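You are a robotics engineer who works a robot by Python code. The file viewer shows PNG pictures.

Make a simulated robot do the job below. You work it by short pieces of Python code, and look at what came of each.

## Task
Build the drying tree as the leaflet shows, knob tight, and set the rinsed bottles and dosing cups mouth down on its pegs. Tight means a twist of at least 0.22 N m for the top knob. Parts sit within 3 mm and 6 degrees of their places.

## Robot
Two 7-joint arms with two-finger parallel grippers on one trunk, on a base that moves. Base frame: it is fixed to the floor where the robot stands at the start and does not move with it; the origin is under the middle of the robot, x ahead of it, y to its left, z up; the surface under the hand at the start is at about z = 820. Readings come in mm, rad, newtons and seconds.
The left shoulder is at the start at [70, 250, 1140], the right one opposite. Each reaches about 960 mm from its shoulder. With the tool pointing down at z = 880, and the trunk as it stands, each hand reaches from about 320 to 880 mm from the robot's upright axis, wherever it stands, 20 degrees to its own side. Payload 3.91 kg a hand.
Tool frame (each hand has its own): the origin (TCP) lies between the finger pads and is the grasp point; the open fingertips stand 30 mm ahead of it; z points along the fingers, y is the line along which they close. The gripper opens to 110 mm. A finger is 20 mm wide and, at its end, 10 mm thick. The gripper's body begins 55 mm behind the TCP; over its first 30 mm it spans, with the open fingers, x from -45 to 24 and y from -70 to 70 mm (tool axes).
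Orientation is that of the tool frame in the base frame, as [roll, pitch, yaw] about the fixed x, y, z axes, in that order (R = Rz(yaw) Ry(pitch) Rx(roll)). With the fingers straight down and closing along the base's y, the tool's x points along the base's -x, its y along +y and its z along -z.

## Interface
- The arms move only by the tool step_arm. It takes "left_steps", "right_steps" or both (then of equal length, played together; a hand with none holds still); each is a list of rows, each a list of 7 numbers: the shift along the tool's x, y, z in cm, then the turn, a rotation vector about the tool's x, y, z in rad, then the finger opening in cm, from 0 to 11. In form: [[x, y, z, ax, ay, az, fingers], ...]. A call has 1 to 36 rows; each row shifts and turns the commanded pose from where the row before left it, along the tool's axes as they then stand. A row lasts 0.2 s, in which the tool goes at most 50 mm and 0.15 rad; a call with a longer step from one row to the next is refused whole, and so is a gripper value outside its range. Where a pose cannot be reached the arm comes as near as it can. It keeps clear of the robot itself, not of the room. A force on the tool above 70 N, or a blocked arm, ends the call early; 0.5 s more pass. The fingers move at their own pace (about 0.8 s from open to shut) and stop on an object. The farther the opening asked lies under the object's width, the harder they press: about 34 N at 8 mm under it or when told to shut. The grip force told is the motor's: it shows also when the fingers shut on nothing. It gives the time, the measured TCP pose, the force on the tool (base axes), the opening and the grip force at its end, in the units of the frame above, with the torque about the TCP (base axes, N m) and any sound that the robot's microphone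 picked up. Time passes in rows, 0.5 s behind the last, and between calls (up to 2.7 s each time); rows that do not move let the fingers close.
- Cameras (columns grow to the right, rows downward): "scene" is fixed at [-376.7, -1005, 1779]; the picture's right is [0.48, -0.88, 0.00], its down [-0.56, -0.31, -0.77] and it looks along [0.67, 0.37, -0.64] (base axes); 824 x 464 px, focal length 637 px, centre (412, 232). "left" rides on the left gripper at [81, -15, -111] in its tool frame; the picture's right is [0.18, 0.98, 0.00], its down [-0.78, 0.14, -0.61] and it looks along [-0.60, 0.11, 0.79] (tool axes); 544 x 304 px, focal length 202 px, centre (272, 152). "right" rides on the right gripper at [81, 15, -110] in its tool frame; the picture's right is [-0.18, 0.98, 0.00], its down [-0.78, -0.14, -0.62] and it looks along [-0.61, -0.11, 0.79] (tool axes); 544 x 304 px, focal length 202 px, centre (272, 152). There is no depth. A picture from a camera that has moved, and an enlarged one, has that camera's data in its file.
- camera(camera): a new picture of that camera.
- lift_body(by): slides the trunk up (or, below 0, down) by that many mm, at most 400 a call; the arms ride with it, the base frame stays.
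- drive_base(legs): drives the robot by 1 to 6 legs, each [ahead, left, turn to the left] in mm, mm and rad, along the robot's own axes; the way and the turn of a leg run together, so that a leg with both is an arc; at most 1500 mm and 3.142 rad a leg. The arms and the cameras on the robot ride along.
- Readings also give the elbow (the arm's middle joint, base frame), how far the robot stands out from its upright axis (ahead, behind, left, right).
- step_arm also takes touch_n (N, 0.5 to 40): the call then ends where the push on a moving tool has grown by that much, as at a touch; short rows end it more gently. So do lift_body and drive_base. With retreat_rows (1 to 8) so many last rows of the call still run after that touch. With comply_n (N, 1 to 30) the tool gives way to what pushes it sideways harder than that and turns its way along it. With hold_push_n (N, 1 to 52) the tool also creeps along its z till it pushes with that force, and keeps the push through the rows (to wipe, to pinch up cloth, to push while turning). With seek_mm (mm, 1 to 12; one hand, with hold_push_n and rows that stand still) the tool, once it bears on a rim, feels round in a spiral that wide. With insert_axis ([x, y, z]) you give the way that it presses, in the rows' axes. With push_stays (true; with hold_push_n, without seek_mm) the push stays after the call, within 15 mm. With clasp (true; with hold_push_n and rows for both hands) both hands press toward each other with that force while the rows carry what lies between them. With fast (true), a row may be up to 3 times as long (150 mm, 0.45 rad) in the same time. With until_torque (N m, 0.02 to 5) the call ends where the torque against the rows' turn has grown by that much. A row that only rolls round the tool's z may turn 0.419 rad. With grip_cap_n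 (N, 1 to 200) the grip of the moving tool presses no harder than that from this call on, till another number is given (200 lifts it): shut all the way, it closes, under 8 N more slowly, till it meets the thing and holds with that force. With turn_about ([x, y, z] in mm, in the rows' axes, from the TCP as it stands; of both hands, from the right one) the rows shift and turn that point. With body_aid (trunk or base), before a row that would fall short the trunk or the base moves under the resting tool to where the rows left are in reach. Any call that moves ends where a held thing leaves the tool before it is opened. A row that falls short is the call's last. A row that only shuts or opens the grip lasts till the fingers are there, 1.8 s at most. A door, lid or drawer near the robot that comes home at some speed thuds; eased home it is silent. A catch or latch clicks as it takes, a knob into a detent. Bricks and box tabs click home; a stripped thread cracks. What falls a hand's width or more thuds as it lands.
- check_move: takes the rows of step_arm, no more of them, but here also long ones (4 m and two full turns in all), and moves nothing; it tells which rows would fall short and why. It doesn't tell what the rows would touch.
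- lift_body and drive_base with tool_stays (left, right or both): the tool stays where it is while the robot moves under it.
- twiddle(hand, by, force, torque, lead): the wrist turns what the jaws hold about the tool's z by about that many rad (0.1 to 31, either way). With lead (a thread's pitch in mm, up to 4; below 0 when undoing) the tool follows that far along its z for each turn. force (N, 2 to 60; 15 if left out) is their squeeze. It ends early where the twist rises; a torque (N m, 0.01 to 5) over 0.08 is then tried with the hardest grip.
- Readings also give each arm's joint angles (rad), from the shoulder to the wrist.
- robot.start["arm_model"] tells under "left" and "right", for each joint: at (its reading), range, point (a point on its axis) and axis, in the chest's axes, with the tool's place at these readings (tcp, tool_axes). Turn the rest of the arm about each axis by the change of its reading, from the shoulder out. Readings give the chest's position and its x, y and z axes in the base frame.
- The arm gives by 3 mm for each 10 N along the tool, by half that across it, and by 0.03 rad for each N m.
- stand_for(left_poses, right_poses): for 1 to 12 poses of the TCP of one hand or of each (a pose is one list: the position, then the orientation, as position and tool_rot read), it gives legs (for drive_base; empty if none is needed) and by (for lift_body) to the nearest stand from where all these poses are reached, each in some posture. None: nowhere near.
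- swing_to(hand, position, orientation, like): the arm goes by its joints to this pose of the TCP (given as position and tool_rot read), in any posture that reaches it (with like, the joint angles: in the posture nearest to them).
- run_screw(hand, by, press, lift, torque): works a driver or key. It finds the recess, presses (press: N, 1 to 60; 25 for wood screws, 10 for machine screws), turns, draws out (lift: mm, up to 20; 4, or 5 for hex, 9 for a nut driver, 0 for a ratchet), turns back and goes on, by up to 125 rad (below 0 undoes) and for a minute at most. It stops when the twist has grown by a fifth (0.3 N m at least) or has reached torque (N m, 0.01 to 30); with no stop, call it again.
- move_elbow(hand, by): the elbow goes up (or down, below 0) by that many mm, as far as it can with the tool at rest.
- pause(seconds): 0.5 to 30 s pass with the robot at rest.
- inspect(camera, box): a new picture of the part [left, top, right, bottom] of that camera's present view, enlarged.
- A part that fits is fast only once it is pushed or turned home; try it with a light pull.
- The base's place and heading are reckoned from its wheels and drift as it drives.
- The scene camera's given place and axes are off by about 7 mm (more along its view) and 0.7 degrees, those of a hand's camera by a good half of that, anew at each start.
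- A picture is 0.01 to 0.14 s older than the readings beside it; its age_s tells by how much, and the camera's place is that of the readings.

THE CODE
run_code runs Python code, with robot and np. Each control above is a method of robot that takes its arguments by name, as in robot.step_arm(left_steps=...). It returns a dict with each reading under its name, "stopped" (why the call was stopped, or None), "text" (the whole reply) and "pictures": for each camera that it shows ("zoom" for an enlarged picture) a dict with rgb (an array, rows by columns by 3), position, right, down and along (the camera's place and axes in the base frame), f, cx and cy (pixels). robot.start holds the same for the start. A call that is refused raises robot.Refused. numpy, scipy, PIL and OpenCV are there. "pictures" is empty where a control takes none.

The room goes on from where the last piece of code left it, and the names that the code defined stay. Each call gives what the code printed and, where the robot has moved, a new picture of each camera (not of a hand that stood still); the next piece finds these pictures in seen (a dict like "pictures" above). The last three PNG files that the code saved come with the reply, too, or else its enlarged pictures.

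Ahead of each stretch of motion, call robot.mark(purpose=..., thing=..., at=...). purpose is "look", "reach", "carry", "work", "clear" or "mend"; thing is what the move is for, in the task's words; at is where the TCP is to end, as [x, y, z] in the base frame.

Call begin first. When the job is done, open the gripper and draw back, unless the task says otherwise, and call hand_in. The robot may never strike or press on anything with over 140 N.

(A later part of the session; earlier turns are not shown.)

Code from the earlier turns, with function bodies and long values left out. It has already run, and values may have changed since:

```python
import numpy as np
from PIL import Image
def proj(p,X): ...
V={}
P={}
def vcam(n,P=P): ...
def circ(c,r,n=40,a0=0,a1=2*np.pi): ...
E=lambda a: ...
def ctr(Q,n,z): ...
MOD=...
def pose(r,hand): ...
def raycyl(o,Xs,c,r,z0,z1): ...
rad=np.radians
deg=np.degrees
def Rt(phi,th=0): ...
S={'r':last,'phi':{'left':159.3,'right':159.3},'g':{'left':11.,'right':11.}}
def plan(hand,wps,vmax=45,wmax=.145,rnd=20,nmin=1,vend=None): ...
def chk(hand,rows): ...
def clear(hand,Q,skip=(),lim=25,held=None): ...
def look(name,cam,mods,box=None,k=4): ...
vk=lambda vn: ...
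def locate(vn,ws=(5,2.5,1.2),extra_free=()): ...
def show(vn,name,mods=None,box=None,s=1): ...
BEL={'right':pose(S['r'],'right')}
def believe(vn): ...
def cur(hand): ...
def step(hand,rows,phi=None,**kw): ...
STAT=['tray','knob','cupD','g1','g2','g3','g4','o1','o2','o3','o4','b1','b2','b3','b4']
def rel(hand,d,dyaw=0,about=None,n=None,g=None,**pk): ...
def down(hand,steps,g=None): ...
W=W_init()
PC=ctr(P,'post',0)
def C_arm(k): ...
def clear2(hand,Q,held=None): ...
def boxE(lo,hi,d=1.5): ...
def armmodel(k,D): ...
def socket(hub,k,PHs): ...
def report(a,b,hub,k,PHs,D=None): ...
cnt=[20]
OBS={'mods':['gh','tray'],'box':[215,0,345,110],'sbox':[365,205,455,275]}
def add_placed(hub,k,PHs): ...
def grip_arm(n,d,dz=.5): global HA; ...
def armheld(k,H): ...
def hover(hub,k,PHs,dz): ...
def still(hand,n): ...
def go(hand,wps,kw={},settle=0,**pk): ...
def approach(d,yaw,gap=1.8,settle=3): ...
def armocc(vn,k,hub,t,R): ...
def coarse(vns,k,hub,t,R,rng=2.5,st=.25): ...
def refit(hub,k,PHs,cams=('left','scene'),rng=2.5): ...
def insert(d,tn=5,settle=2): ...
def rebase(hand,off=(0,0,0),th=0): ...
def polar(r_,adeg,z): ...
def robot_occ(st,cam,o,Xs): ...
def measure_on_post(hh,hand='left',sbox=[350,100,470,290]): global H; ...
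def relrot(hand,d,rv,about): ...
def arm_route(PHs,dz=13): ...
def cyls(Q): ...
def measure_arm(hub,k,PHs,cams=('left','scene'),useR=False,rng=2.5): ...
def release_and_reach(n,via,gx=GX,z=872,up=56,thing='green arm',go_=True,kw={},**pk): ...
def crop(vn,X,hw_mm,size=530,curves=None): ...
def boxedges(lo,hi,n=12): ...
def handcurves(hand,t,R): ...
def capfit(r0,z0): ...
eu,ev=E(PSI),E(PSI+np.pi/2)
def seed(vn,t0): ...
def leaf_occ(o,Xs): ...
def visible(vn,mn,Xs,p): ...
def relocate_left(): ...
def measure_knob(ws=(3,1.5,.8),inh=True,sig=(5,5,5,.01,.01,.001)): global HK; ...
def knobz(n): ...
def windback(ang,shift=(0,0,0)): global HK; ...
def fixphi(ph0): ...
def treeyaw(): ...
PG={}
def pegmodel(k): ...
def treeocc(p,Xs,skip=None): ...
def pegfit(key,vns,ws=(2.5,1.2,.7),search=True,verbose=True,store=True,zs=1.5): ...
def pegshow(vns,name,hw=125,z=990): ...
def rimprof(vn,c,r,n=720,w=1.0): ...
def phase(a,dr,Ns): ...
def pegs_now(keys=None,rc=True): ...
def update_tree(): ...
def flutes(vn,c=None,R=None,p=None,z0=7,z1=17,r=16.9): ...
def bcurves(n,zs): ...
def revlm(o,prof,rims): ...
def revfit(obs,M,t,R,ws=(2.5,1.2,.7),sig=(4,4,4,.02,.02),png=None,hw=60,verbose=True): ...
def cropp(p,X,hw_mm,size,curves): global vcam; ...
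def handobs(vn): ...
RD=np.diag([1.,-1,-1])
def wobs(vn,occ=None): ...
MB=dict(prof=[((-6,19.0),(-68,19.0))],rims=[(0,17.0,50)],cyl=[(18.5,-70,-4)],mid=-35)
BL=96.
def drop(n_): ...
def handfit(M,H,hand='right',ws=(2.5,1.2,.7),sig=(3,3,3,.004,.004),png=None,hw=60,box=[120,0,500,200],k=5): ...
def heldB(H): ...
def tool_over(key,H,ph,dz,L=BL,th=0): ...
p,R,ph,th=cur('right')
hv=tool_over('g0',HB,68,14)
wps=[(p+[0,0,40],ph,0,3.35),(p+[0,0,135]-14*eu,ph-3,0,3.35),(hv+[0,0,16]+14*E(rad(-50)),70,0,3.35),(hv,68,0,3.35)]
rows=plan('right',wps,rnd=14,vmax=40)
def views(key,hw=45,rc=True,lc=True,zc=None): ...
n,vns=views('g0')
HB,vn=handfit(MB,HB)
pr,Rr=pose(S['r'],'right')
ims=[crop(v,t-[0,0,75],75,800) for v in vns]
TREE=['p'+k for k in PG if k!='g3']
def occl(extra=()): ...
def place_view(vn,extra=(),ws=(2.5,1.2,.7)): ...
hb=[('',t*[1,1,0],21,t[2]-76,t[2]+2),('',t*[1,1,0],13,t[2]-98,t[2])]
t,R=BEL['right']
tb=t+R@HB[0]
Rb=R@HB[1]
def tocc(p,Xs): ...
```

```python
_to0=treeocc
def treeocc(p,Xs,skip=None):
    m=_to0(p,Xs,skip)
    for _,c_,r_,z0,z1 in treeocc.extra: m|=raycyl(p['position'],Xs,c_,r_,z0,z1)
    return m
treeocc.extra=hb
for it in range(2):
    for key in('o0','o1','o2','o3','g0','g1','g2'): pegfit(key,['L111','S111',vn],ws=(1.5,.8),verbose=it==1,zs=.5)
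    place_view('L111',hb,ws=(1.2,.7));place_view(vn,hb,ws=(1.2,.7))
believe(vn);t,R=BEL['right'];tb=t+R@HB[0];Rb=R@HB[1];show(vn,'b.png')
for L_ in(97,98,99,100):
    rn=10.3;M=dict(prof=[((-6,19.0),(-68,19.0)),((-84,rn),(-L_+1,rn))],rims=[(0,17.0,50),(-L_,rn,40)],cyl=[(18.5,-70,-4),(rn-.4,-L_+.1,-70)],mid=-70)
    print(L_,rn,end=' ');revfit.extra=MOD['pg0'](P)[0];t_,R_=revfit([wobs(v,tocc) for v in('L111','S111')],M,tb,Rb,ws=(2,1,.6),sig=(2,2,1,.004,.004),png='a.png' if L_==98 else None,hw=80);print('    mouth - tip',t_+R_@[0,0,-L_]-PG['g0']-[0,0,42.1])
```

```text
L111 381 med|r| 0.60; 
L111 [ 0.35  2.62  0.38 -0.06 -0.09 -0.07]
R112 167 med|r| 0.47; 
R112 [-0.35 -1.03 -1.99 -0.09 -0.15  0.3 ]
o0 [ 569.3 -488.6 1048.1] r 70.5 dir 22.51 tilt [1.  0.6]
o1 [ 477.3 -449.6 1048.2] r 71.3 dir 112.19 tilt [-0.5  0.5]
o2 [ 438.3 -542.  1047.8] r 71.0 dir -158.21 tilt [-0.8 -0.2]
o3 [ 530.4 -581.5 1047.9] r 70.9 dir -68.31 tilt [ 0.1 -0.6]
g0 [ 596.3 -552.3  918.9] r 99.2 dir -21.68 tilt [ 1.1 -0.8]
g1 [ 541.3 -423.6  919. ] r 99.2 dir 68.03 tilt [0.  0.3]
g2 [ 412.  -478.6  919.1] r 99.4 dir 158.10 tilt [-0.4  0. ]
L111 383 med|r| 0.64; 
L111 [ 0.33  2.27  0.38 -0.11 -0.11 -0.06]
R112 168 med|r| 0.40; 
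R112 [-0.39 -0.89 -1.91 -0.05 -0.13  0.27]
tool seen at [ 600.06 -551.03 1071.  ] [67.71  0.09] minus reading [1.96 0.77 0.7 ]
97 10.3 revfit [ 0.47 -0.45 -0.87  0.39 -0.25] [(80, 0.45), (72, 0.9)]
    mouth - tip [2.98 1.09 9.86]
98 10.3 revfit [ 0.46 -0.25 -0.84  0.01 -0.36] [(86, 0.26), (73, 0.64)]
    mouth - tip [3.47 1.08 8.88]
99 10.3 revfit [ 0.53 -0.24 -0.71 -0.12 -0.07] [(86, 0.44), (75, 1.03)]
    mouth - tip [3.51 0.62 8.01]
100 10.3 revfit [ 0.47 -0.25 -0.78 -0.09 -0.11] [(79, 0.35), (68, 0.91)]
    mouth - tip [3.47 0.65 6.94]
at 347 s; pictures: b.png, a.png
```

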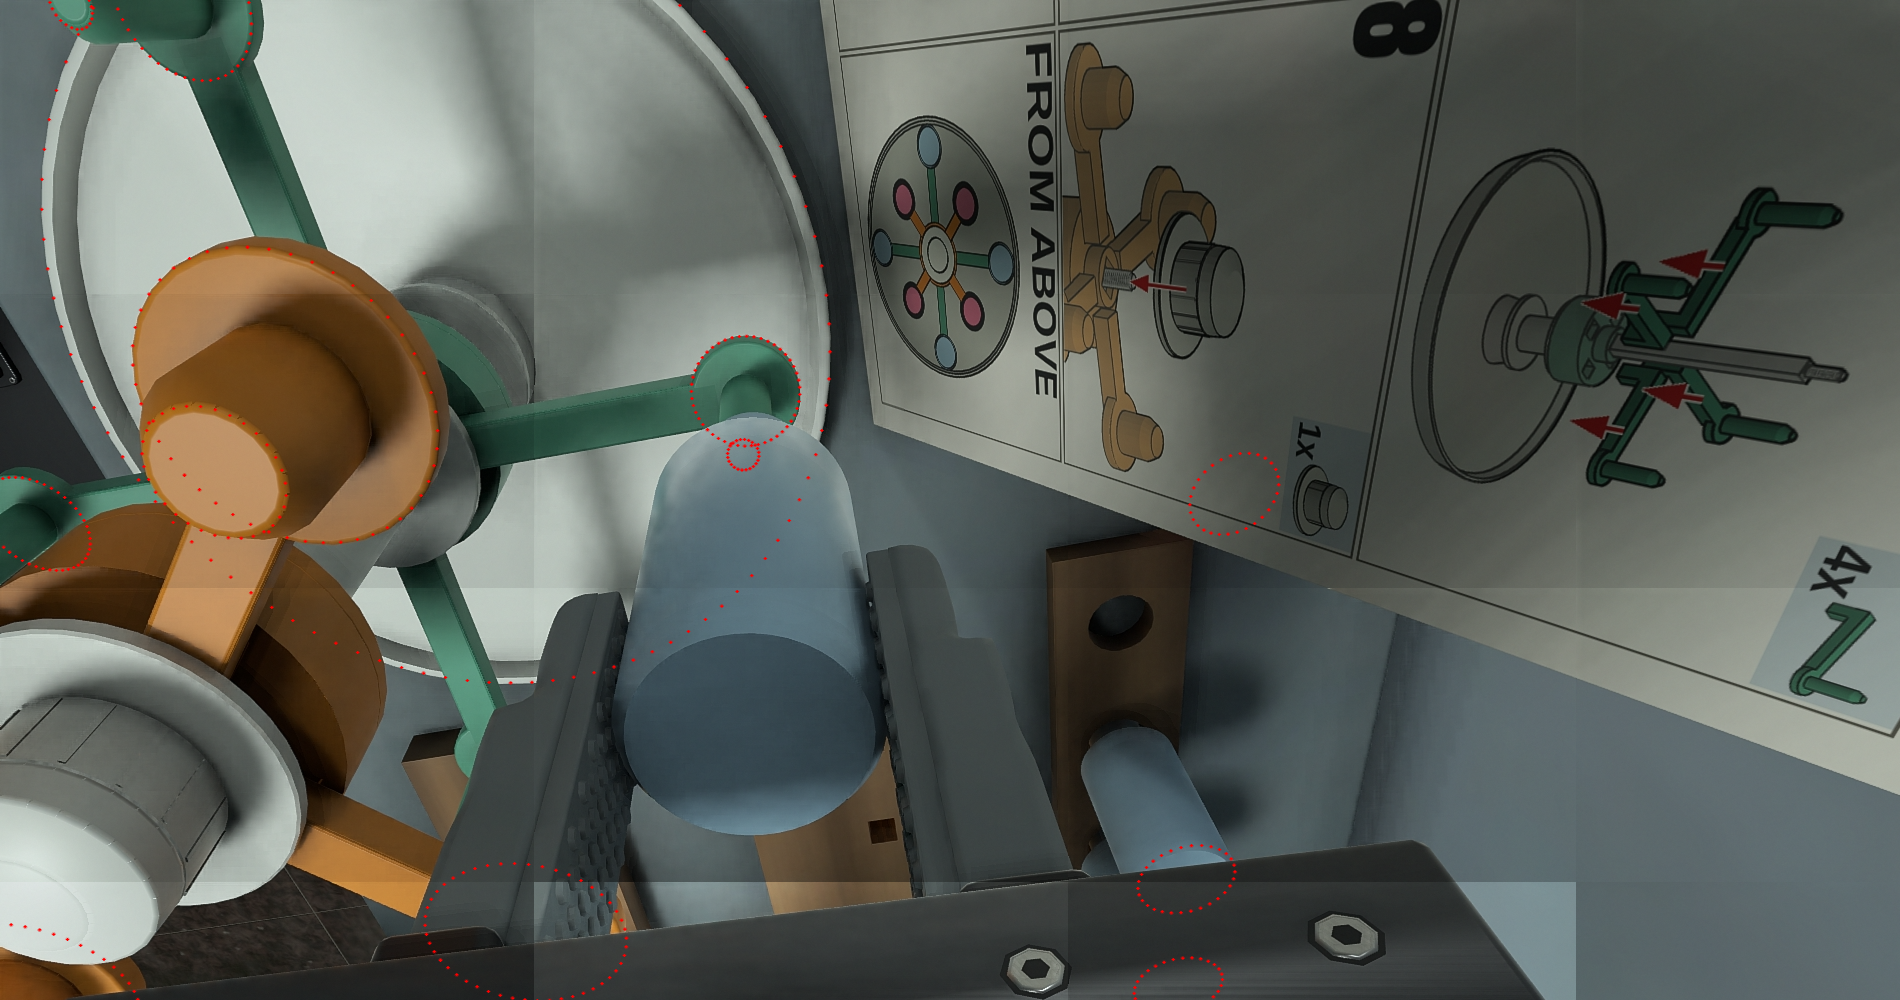

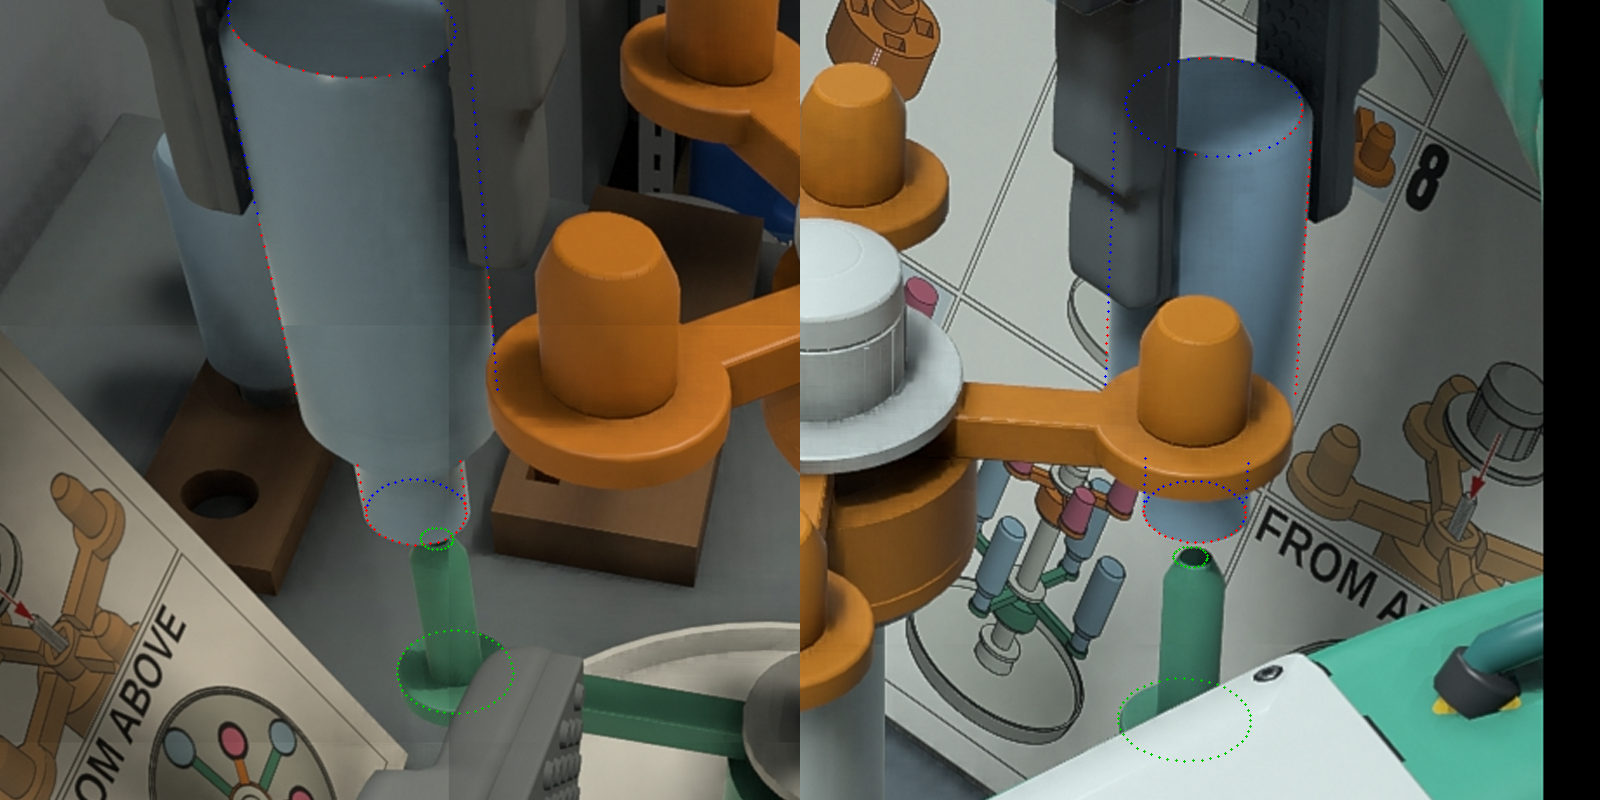

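```python
BL=98.;rn=10.3
MBF=dict(prof=[((-6,19.0),(-68,19.0)),((-84,rn),(-BL+1,rn))],rims=[(0,17.0,50),(-BL,rn,40)],cyl=[(18.5,-70,-4),(rn-.4,-BL+.1,-70)],mid=-70)
def outward(key): e=(PG[key]-PC)*[1,1,0];return e/np.linalg.norm(e)
def slide_on(key,mouth,hand='right',tn=2.5):
    hp=P['h.%sp'%key[0]];d=mouth-(PG[key]+.3*outward(key));gap=d[2]-hp;print('offset',d[:2],'over tip',gap)
    rows=rel(hand,[-d[0],-d[1],-min(2,gap/4)],0,n=1);rest=d[2]-min(2,gap/4)
    seq=[2.,2.5,3.5];tail=[3.5,2.5,1.6,1.1,.9,.8,.8,.8,.7];mid=rest-sum(seq)-7.6;m=max(1,int(np.ceil(mid/4.9)))
    return step(hand,rows+down(hand,seq+[mid/m]*m+tail),touch_n=tn)
r=slide_on('g0',PG['g0']+[3.45,.9,42.1+9.0])
def bottle_state(key,png='a.png',lc=True,hw=80):
    global HB
    n,vns=views(key,lc=False);HB,vr=handfit(MB,HB);t,R=BEL['right'];pr,Rr=pose(S['r'],'right');t0=pr+Rr@np.array([1.7,.4,0])+[.7,-.4,.6];tb=t0+R@HB[0]
    hb=[('',tb*[1,1,0],21,tb[2]-76,tb[2]+2),('',tb*[1,1,0],12,tb[2]-99,tb[2])];treeocc.extra=hb
    seed(vr,t0);place_view(vr,hb);believe(vr);t,R=BEL['right'];tb=t+R@HB[0];Rb=R@HB[1];print('hand camera: mouth - disk',tb+Rb@[0,0,-BL]-PG[key])
    if lc:
        vl='L%d'%n;look(vl,'left',[],[100,0,440,220],5)
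        for k,k0 in zip(vk(vl),vk('L111')): P[k]=P[k0]
        place_view(vl,hb);vns=[vl]+vns
    revfit.extra=MOD['p'+key](P)[0];t_,R_=revfit([wobs(v,tocc) for v in vns+[vr]],MBF,tb,Rb,ws=(2,1,.6),sig=(2,2,1,.004,.004),png=png,hw=hw)
    mo=t_+R_@[0,0,-BL];print('all cameras: mouth - disk',mo-PG[key],'lean',deg(R_[:2,2]));return mo
mo=bottle_state('g0')
```

```text
offset [3.17 1.01] over tip 8.97032425194098
right t 350.9 pos [ 596.5 -553.7 1018.5] phi/th 68.0 0.1 F [-0.8, 0.3, 2.2] T [0.04, 0.0, 0.01] gap 36.2 10.7 stopped: stopped in row 18 (right hand): the force on the tool changed by as much as was asked; the commanded pose now lies on the row's line, as far along as the tool got
    right joints allow a turn about the tool's z of: [3.84, -2.618]
    stopped in row 18 (right hand): the force on the tool changed by as much as was asked; the commanded pose now lies on the row's line, as far along as the tool got
    believed [ 598.46 -552.93 1019.2 ] minus reading [1.96 0.77 0.7 ]
revfit [-0.04  0.   -0.28 -0.11  0.05] [(68, 0.07)]
top in tool [-1.77 -0.42  2.57] axis [-0.11  0.05]
R114 60 med|r| 0.72; 
R114 [-0.83 -1.64  0.31 -0.1  -0.06 -0.07]
tool seen at [ 596.57 -553.7  1018.02] [67.96  0.16] minus reading [ 0.07 -0.   -0.48]
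hand camera: mouth - disk [-0.72 -2.47 -1.44]
L113 327 med|r| 0.65; 
L113 [ 0.04  2.18  0.48 -0.14 -0.06 -0.05]
revfit [ 0.12  0.04  0.15  0.01 -0.09] [(61, 0.34), (64, 0.91), (56, 0.23)]
all cameras: mouth - disk [-0.67 -2.2  -1.29] lean [-0.08 -0.35]
at 351 s; pictures: scene, right, a.png
```

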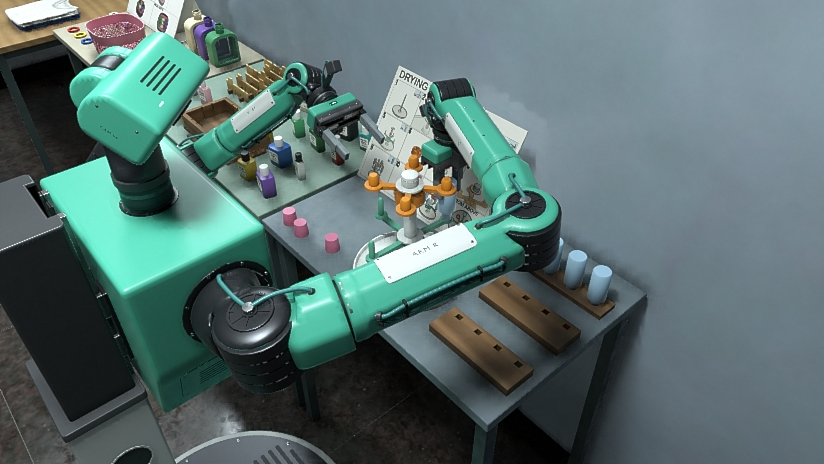

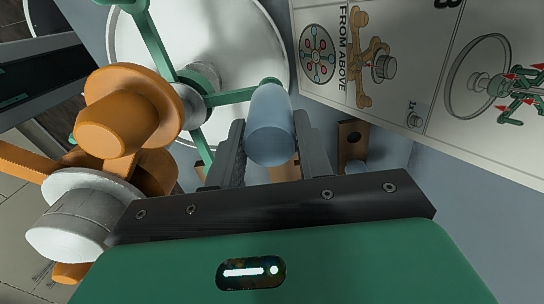

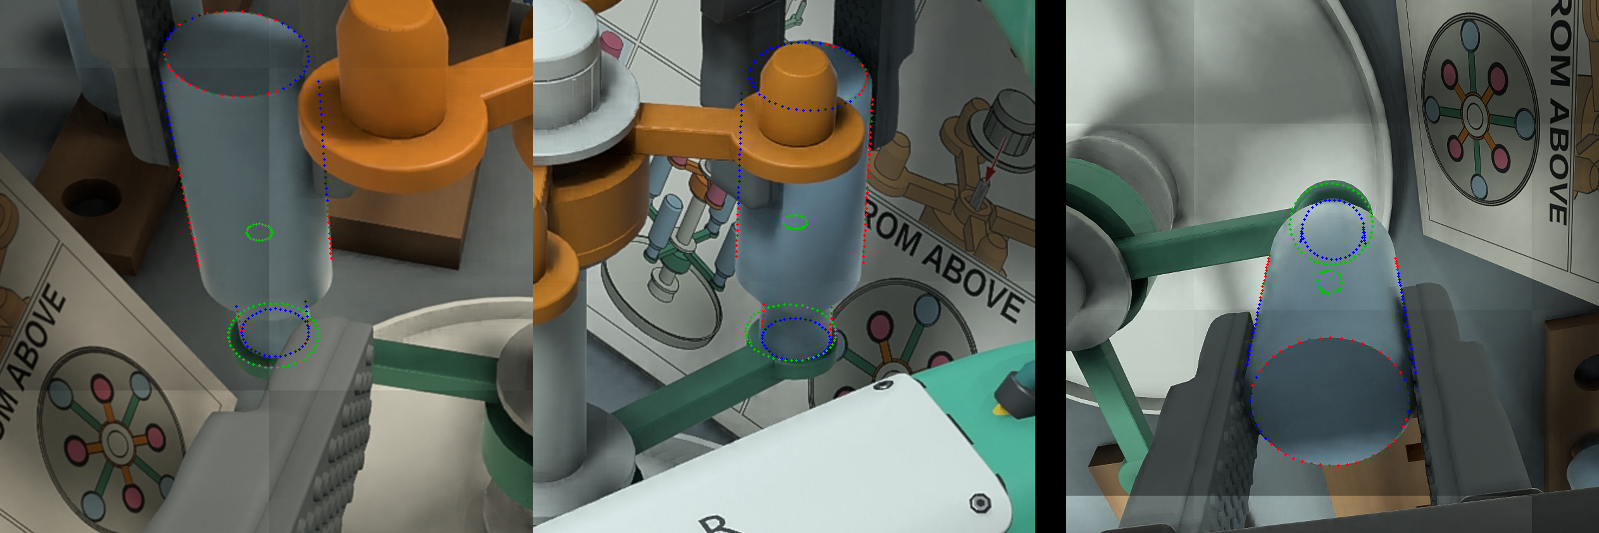

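```python
dd=PG['g0']-mo
r=step('right',rel('right',[dd[0]*.9,dd[1]*.9,.9],0,n=1)+still('right',2))
mo=bottle_state('g0')
def leave_and_reach(nb,via,phb,up=42,go_=True,kw={},left=None,thing='bottle',**pk):
    p,R,ph,th=cur('right');gb=ctr(P,nb,917.5)
    wps=[(p+[0,0,up],ph,0,5.4)]+via+[(gb+[0,0,52],phb,0,6.0),(gb+[0,0,1],phb,0,6.0)]
    gs=S['g']['right'];S['g']['right']=5.4;rows=plan('right',wps,**{**dict(rnd=12,vmax=42),**pk});print(len(rows),chk('right',rows[:36]));clear('right',plan.Q,lim=22);clear2('right',plan.Q)
    if not go_: S['g']['right']=gs;return
    robot.mark(purpose='clear',thing='bottle',at=list(p+[0,0,up]));step('right',[[0,0,0,0,0,0,5.4]])
    robot.mark(purpose='reach',thing='bottle',at=list(gb));go('right',wps,kw=kw,**{**dict(rnd=12,vmax=42),**pk})
    return handfit(MB,(np.array([-1.7,-.4,3.5]),RD),ws=(7,3,1.5,.7),sig=(6,6,6,.004,.004),png='b.png')[0]
def add_bottle(key): W['B'+key]=[(PG[key]*[1,1,0],19,PG[key][2]+22,PG[key][2]+BL),(PG[key]*[1,1,0],10.5,PG[key][2],PG[key][2]+22)]
add_bottle('g0');revfit.extra=None
via=[(ctr(P,'b2',1050)+70*E(rad(100)),72,0,6.0)]
leave_and_reach('b2',via,72,up=48,go_=False)
```

```text
right t 351.6 pos [ 594.5 -553.1 1018.5] phi/th 68.0 0.0 F [-0.8, -0.3, 0.7] T [0.03, 0.03, -0.01] gap 36.2 10.8 stopped: None
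    right joints allow a turn about the tool's z of: [3.84, -2.618]
    believed [ 597.17 -551.73 1018.92] minus reading [2.67 1.37 0.42]
revfit [ 0.01  0.    0.01 -0.01  0.  ] [(68, 0.09)]
top in tool [-1.76 -0.42  2.55] axis [-0.11  0.04]
R116 67 med|r| 0.58; 
R116 [-0.2  -0.39  0.26 -0.   -0.11  0.05]
tool seen at [ 596.81 -551.56 1018.42] [67.92  0.09] minus reading [ 2.31  1.54 -0.08]
hand camera: mouth - disk [-0.5  -0.45 -1.03]
L115 325 med|r| 0.64; 
L115 [-0.03  2.29  0.42 -0.13 -0.04 -0.04]
revfit [-0.09  0.06 -0.2  -0.04 -0.1 ] [(61, 0.37), (45, 1.45), (63, 0.12)]
all cameras: mouth - disk [-0.47 -0.37 -1.22] lean [-0.11 -0.27]
11 every row is in reach
clearance {('fing', 'Po0'): (19.5, 0.0), ('fing', 'Bg0'): (6.1, 1.4), ('body', 'Po0'): (14.6, 0.0), ('body', 'Po3'): (19.0, 0.0), ('fing', 'Po3'): (14.2, 2.7), ('fing', 'b2'): (10.6, 9.5)}
to other hand 78.0
at 352 s; pictures: scene, a.png
```

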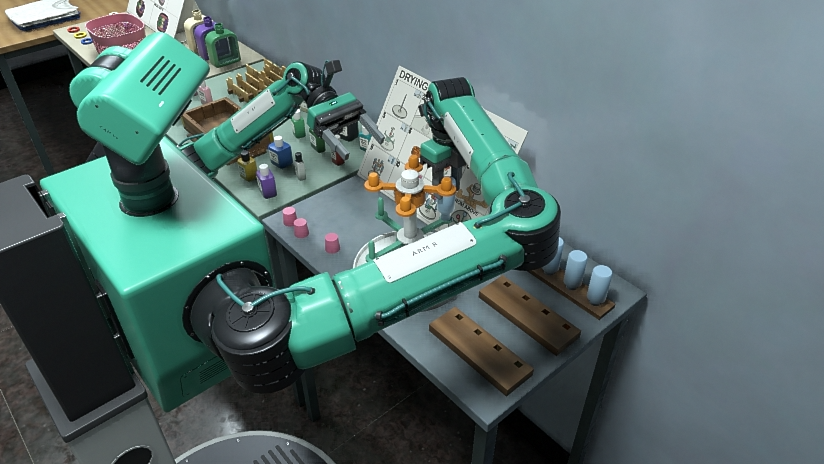

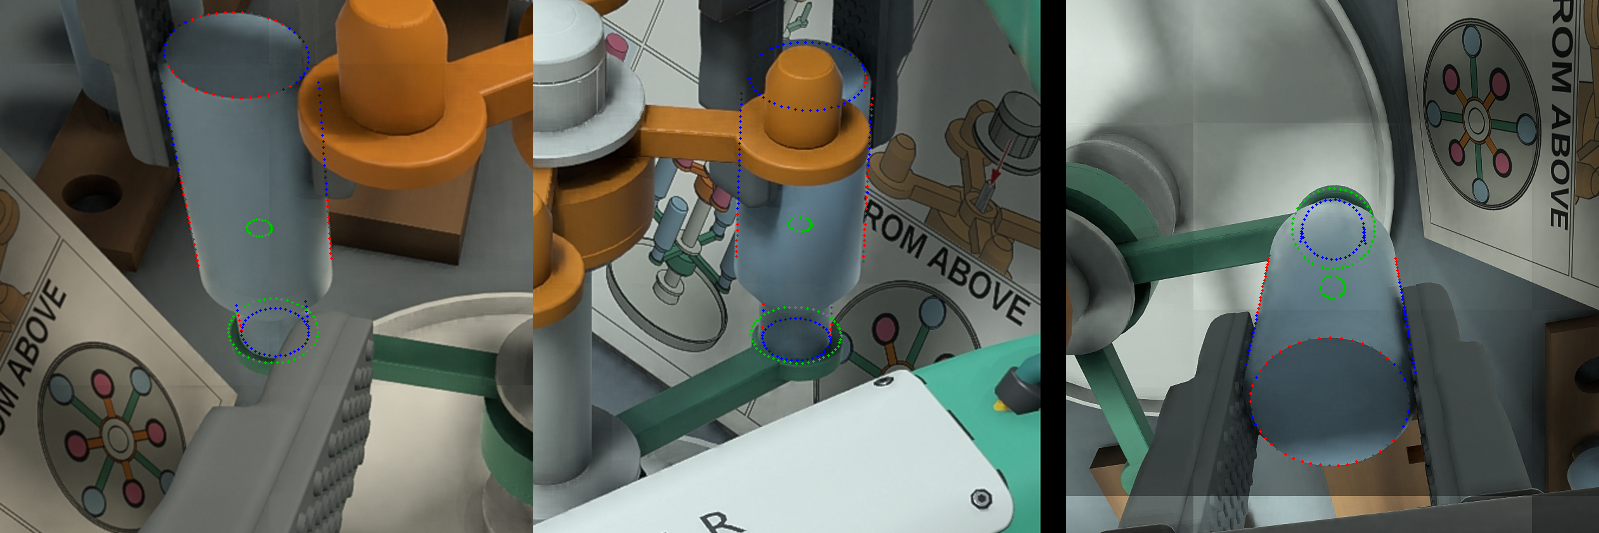

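```python
via=[(ctr(P,'b2',1060)+110*E(rad(88)),72,0,6.0)]
HB=leave_and_reach('b2',via,72,up=58,rnd=10)
def check_standing(key,vns,M=None,L=None,png='a.png',hw=80):
    M=M or MBF;L=L or BL;revfit.extra=MOD['p'+key](P)[0];sv=W.pop(('B' if key[0]=='g' else 'C')+key,None)
    def oc(p,Xs):
        m=np.zeros(len(Xs),bool)
        for _,c_,r_,z0,z1 in occl():
            if np.linalg.norm(c_[:2]-PG[key][:2])>1: m|=raycyl(p['position'],Xs,c_,r_+.6,z0-.5,z1+2.5)
        for k in PG:
            if k!=key: m|=raycyl(p['position'],Xs,PG[k]*[1,1,0],7.5 if k[0]=='g' else 11,PG[k][2],PG[k][2]+P['h.%sp'%k[0]])
        return m
    t_,R_=revfit([wobs(v,oc) for v in vns],M,PG[key]+[0,0,L]+outward(key)*L*.017,np.eye(3),ws=(4,2,1,.6),sig=(4,4,1.5,.04,.04),png=png,hw=hw)
    if sv: W[('B' if key[0]=='g' else 'C')+key]=sv
    revfit.extra=None;print(key,'mouth - disk',t_+R_@[0,0,-L]-PG[key],'lean',deg(R_[:2,2]));return t_,R_
n,vns=views('g0',lc=False);vl='L%d'%n;look(vl,'left',[],[100,0,440,220],5)
for k,k0 in zip(vk(vl),vk('L115')): P[k]=P[k0]
place_view(vl);check_standing('g0',[vl]+vns)
```

```text
11 every row is in reach
clearance {('fing', 'Po0'): (19.5, 0.7), ('fing', 'Bg0'): (7.8, 1.0), ('body', 'Po0'): (14.6, 0.0), ('body', 'Po3'): (19.0, 0.0), ('fing', 'Po3'): (19.3, 2.7), ('fing', 'b2'): (10.7, 9.5)}
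to other hand 78.0
right t 352.5 pos [ 594.4 -553.1 1018.6] phi/th 68.0 0.0 F [-0.5, -0.6, 0.0] T [0.01, 0.01, -0.02] gap 54.1 0.1 stopped: None
    right joints allow a turn about the tool's z of: [3.84, -2.618]
    believed [ 596.81 -551.56 1018.42] minus reading [ 2.41  1.54 -0.18]
right t 355.1 pos [ 636.  -784.4  920. ] phi/th 72.0 -0.1 F [-0.9, -0.1, 0.2] T [-0.01, -0.02, 0.03] gap 59.1 0.1 stopped: None
    right joints allow a turn about the tool's z of: [4.014, -1.92]
    believed [ 636.47 -784.73  918.5 ] minus reading [ 0.47 -0.33 -1.5 ]
revfit [-0.43 -1.66 -1.97 -0.16 -0.16] [(107, 0.12)]
top in tool [-2.13  1.26  5.47] axis [-0.16 -0.16]
L118 411 med|r| 0.58; 
L118 [ 0.05  2.56  0.57 -0.06 -0.09  0.01]
revfit [-0.3   0.32 -0.05  0.46  0.94] [(101, 0.1), (88, 0.31)]
g0 mouth - disk [-0.36  0.48 -0.04] lean [ 0.94 -0.46]
at 355 s; pictures: scene, right, b.png, a.png
```

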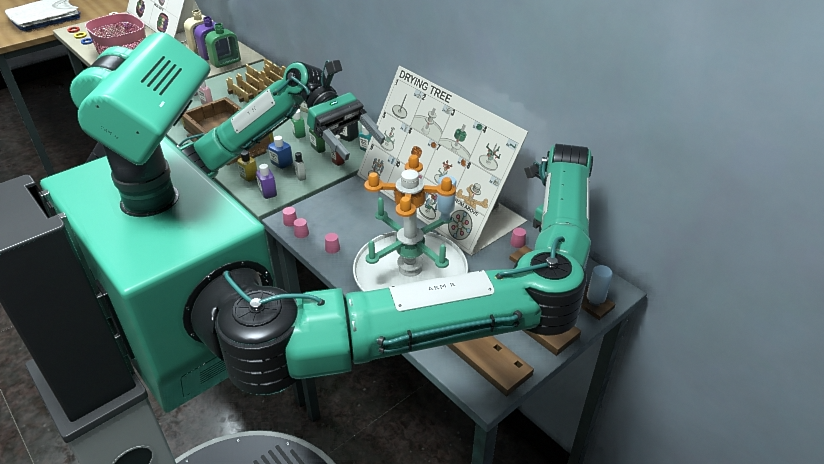

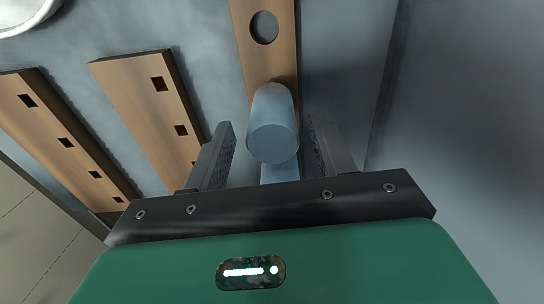

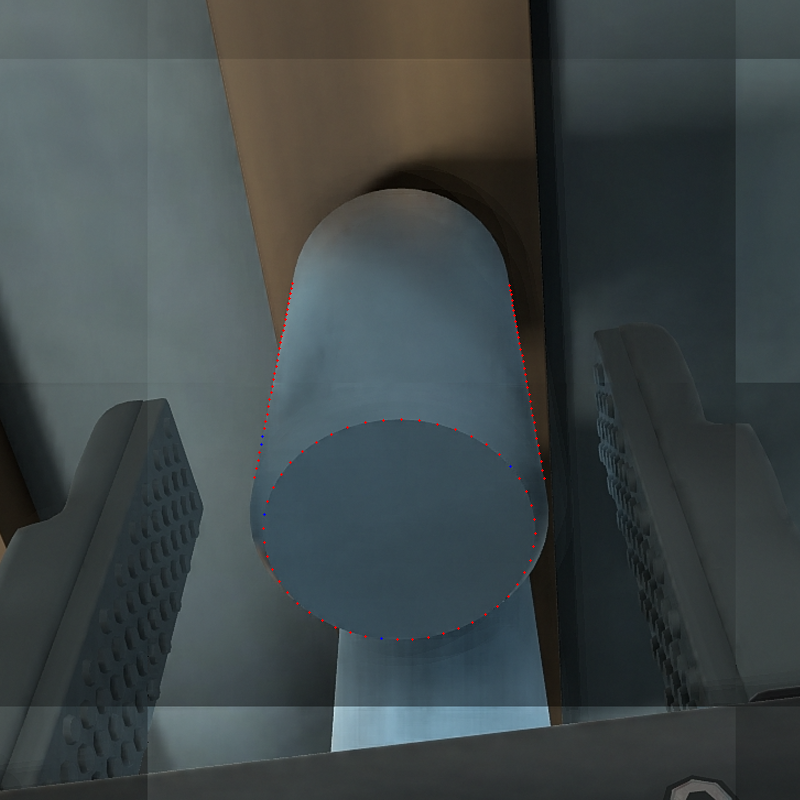

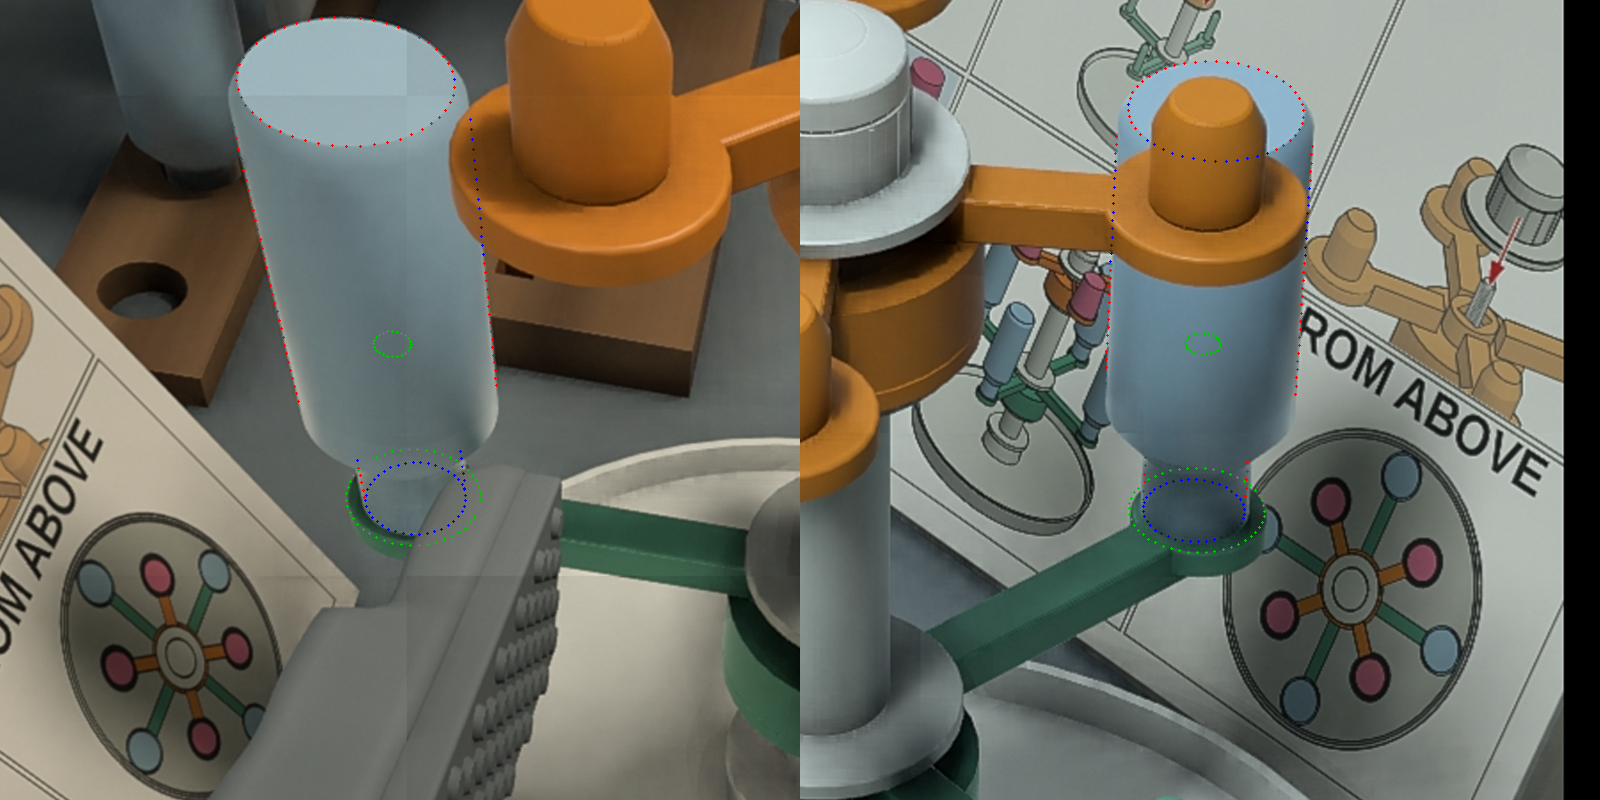

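```python
treeocc.extra=[('',PG['g0']*[1,1,0],19.5,940,1018)]
pegfit('g3',[vns[0],'R112'],ws=(2.5,1.2,.7),zs=.3);update_tree();TREE=['p'+k for k in PG]
def grip_bottle(nb):
    global HB
    d=HB[0]-[-1.7,-.42,2.8];step('right',[[float(d[0]/10*.8),float(d[1]/10*.9),float(d[2]/10*.8),0,0,0,4.6],[0,0,0,0,0,0,3.35]])
    c=ctr(P,nb,915.);drop(nb);HB,vn=handfit(MB,(np.array([-1.7,-.42,3.]),RD),png='b.png');R=BEL['right'][1];BEL['right']=(c-R@HB[0],R)
grip_bottle('b2')
p,R,ph,th=cur('right');hv=tool_over('g2',HB,68,14,L=BL)
wps=[(p+[0,0,45],ph,0,3.35),(polar(215,-85,hv[2]+8),70,0,3.35),(polar(150,-140,hv[2]+12),68,0,3.35),(polar(140,178,hv[2]+10),68,0,3.35),(hv,68,0,3.35)]
rows=plan('right',wps,rnd=16,vmax=40);print(hv,len(rows),chk('right',rows));clear('right',plan.Q,held=heldB(HB),lim=35);clear2('right',plan.Q,held=heldB(HB))
```

```text
g3 [ 466.4 -607.9  919. ] r 99.8 dir -112.26 tilt [-0.1 -0.7]
right t 355.8 pos [ 636.5 -785.9  917.9] phi/th 72.0 -0.1 F [1.1, -0.6, 2.6] T [-0.07, 0.02, 0.03] gap 36.8 10.8 stopped: None
    right joints allow a turn about the tool's z of: [4.014, -1.92]
    believed [ 637.81 -785.52  916.36] minus reading [ 1.31  0.38 -1.54]
revfit [ 0.04  0.06 -1.   -0.33 -0.15] [(68, 0.18)]
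top in tool [-1.66 -0.48  4.  ] axis [-0.15 -0.33]
[ 412.42 -477.23 1077.26] 16 every row is in reach
clearance {('fing', 'b3'): (34.0, 0.0), ('held', 'b3'): (21.8, 0.0), ('held', 'brack'): (-4.4, 0.3), ('held', 'table'): (0.6, 0.0), ('fing', 'Po2'): (20.3, 12.6), ('held', 'Po2'): (27.3, 12.2), ('held', 'Pg2'): (14.7, 16.0), ('fing', 'Po1'): (27.3, 16.0), ('held', 'Po1'): (34.7, 16.0)}
to other hand 106.8
at 356 s; pictures: scene, right, b.png
```

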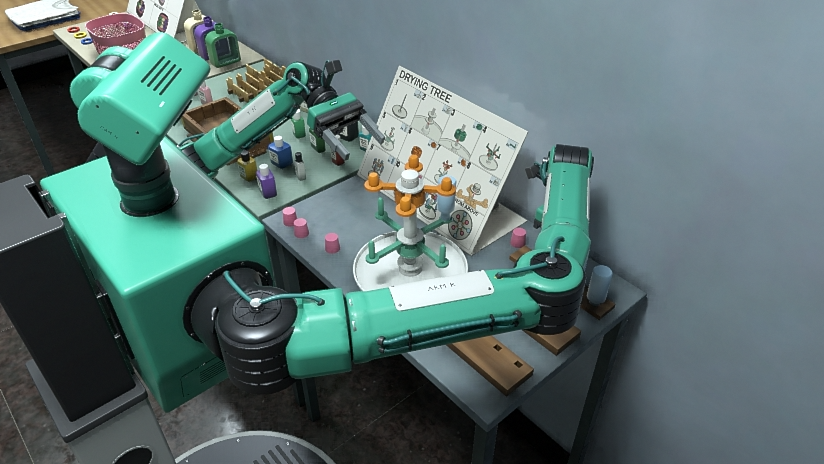

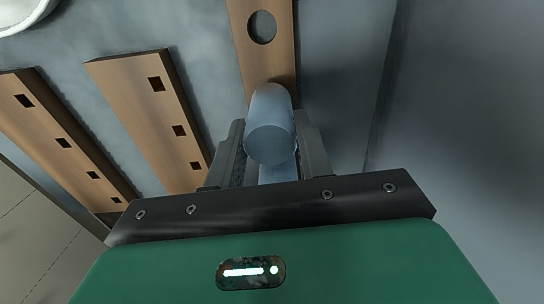

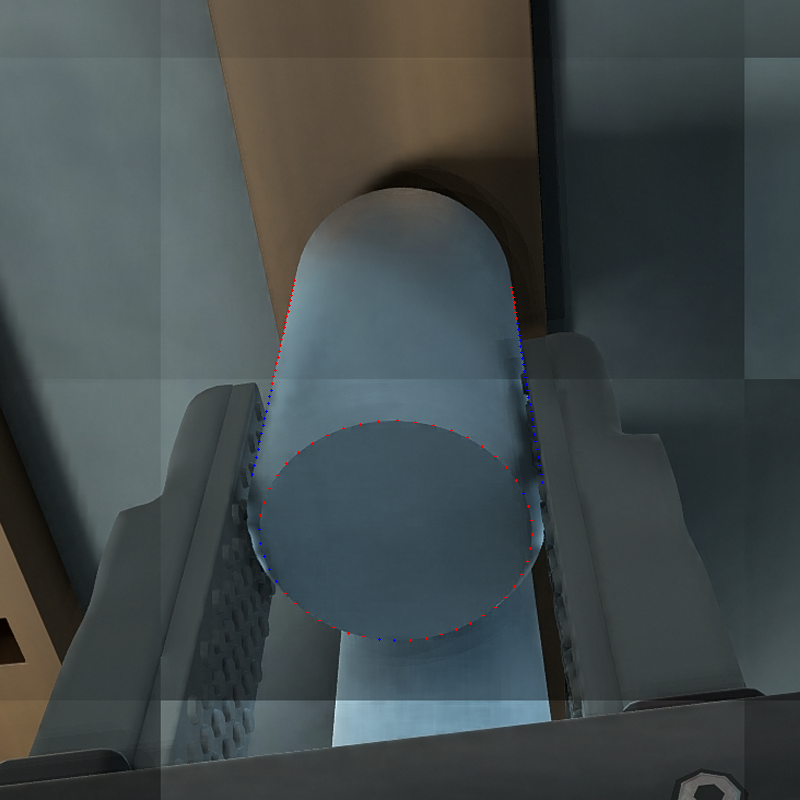

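```python
robot.mark(purpose='carry',thing='bottle',at=list(hv-[0,0,56]))
r=go('right',wps,rnd=16,vmax=40,settle=2)
mo=bottle_state('g2')
```

```text
right t 359.6 pos [ 411.6 -479.7 1075.3] phi/th 67.9 -0.1 F [0.9, 0.1, -0.8] T [-0.01, 0.06, 0.0] gap 36.8 11.0 stopped: None
    right joints allow a turn about the tool's z of: [3.84, -3.142]
    believed [ 412.42 -477.23 1077.26] minus reading [0.82 2.47 1.96]
revfit [ 0.05  0.01  0.01 -0.03 -0.05] [(70, 0.09)]
top in tool [-1.61 -0.48  4.  ] axis [-0.2  -0.36]
R121 251 med|r| 0.72; 
R121 [-0.08 -2.58 -0.83 -0.22 -0.07 -0.02]
tool seen at [ 413.63 -478.31 1075.29] [67.91 -0.06] minus reading [ 2.03  1.39 -0.01]
hand camera: mouth - disk [ 0.97 -0.95 54.16]
L120 408 med|r| 0.58; 
L120 [ 0.07  2.99  0.26 -0.01 -0.06  0.04]
revfit [ 0.09 -0.05  0.11 -0.08 -0.2 ] [(89, 0.2), (79, 0.79), (74, 0.12)]
all cameras: mouth - disk [ 1.29 -0.63 54.27] lean [-0.37 -0.22]
at 360 s; pictures: scene, right, a.png
```

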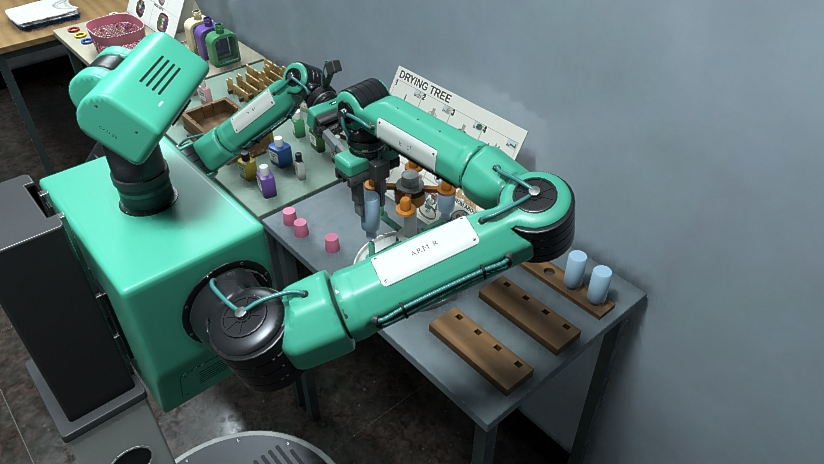

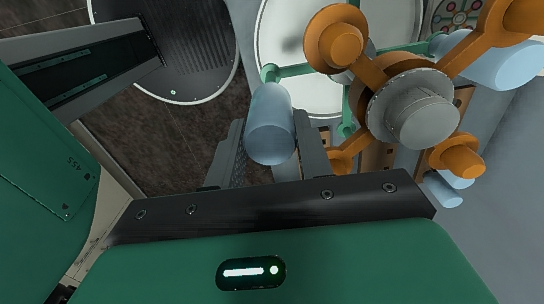

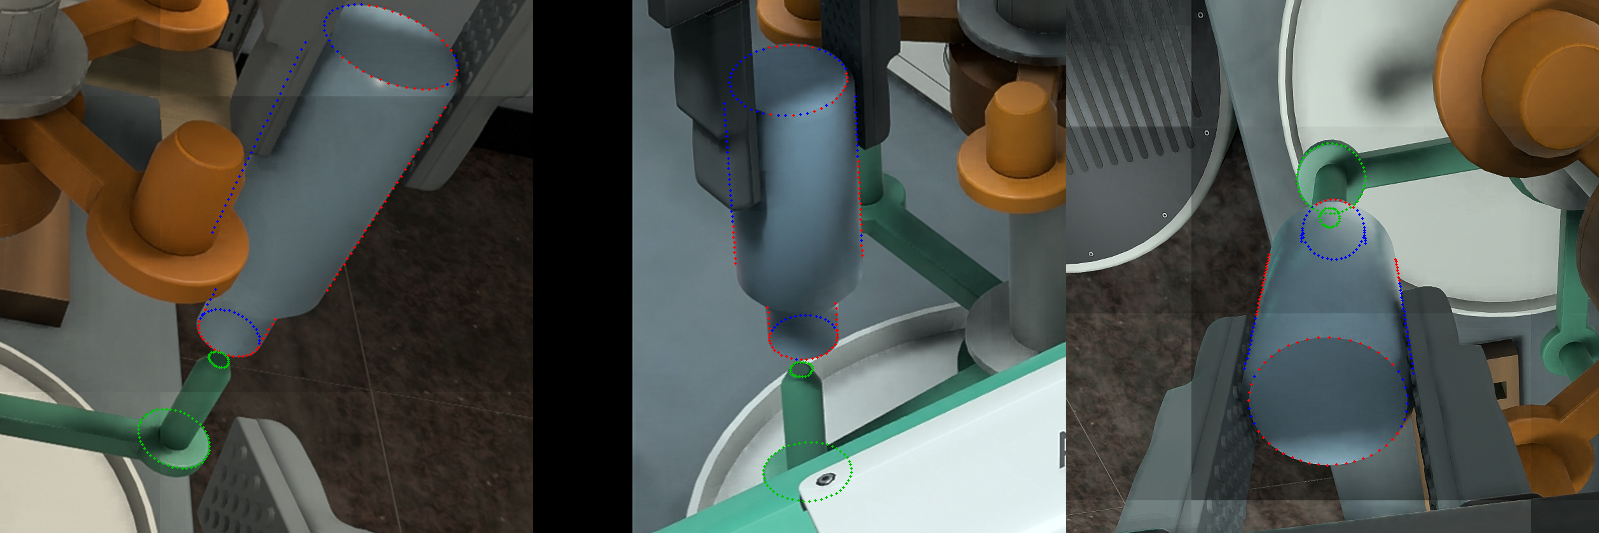

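```python
r=slide_on('g2',mo,tn=2.2);mo=bottle_state('g2')
```

```text
offset [ 1.57 -0.74] over tip 12.143835129253631
right t 363.9 pos [ 410.9 -479.6 1019.5] phi/th 67.9 -0.1 F [-0.9, 0.4, 1.1] T [-0.02, 0.0, 0.01] gap 36.8 11.2 stopped: stopped in row 19 (right hand): the force on the tool changed by as much as was asked; the commanded pose now lies on the row's line, as far along as the tool got
    right joints allow a turn about the tool's z of: [2.967, -3.142]
    stopped in row 19 (right hand): the force on the tool changed by as much as was asked; the commanded pose now lies on the row's line, as far along as the tool got
    believed [ 412.93 -478.21 1019.49] minus reading [ 2.03  1.39 -0.01]
revfit [-0.02 -0.   -0.03 -0.    0.  ] [(70, 0.09)]
top in tool [-1.64 -0.48  4.03] axis [-0.2  -0.37]
R123 149 med|r| 0.76; 
R123 [ 0.7  -1.1  -1.34 -0.06 -0.04 -0.14]
tool seen at [ 412.51 -478.   1020.25] [67.93 -0.01] minus reading [1.61 1.6  0.75]
hand camera: mouth - disk [-0.29 -0.51 -0.91]
L122 337 med|r| 0.61; 
L122 [ 0.09  2.86  0.58 -0.   -0.06 -0.  ]
revfit [ 0.05 -0.04  0.06  0.02 -0.07] [(59, 0.67), (53, 0.4), (63, 0.16)]
all cameras: mouth - disk [-0.22 -0.36 -0.85] lean [-0.16 -0.22]
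at 364 s; pictures: scene, right, a.png
```

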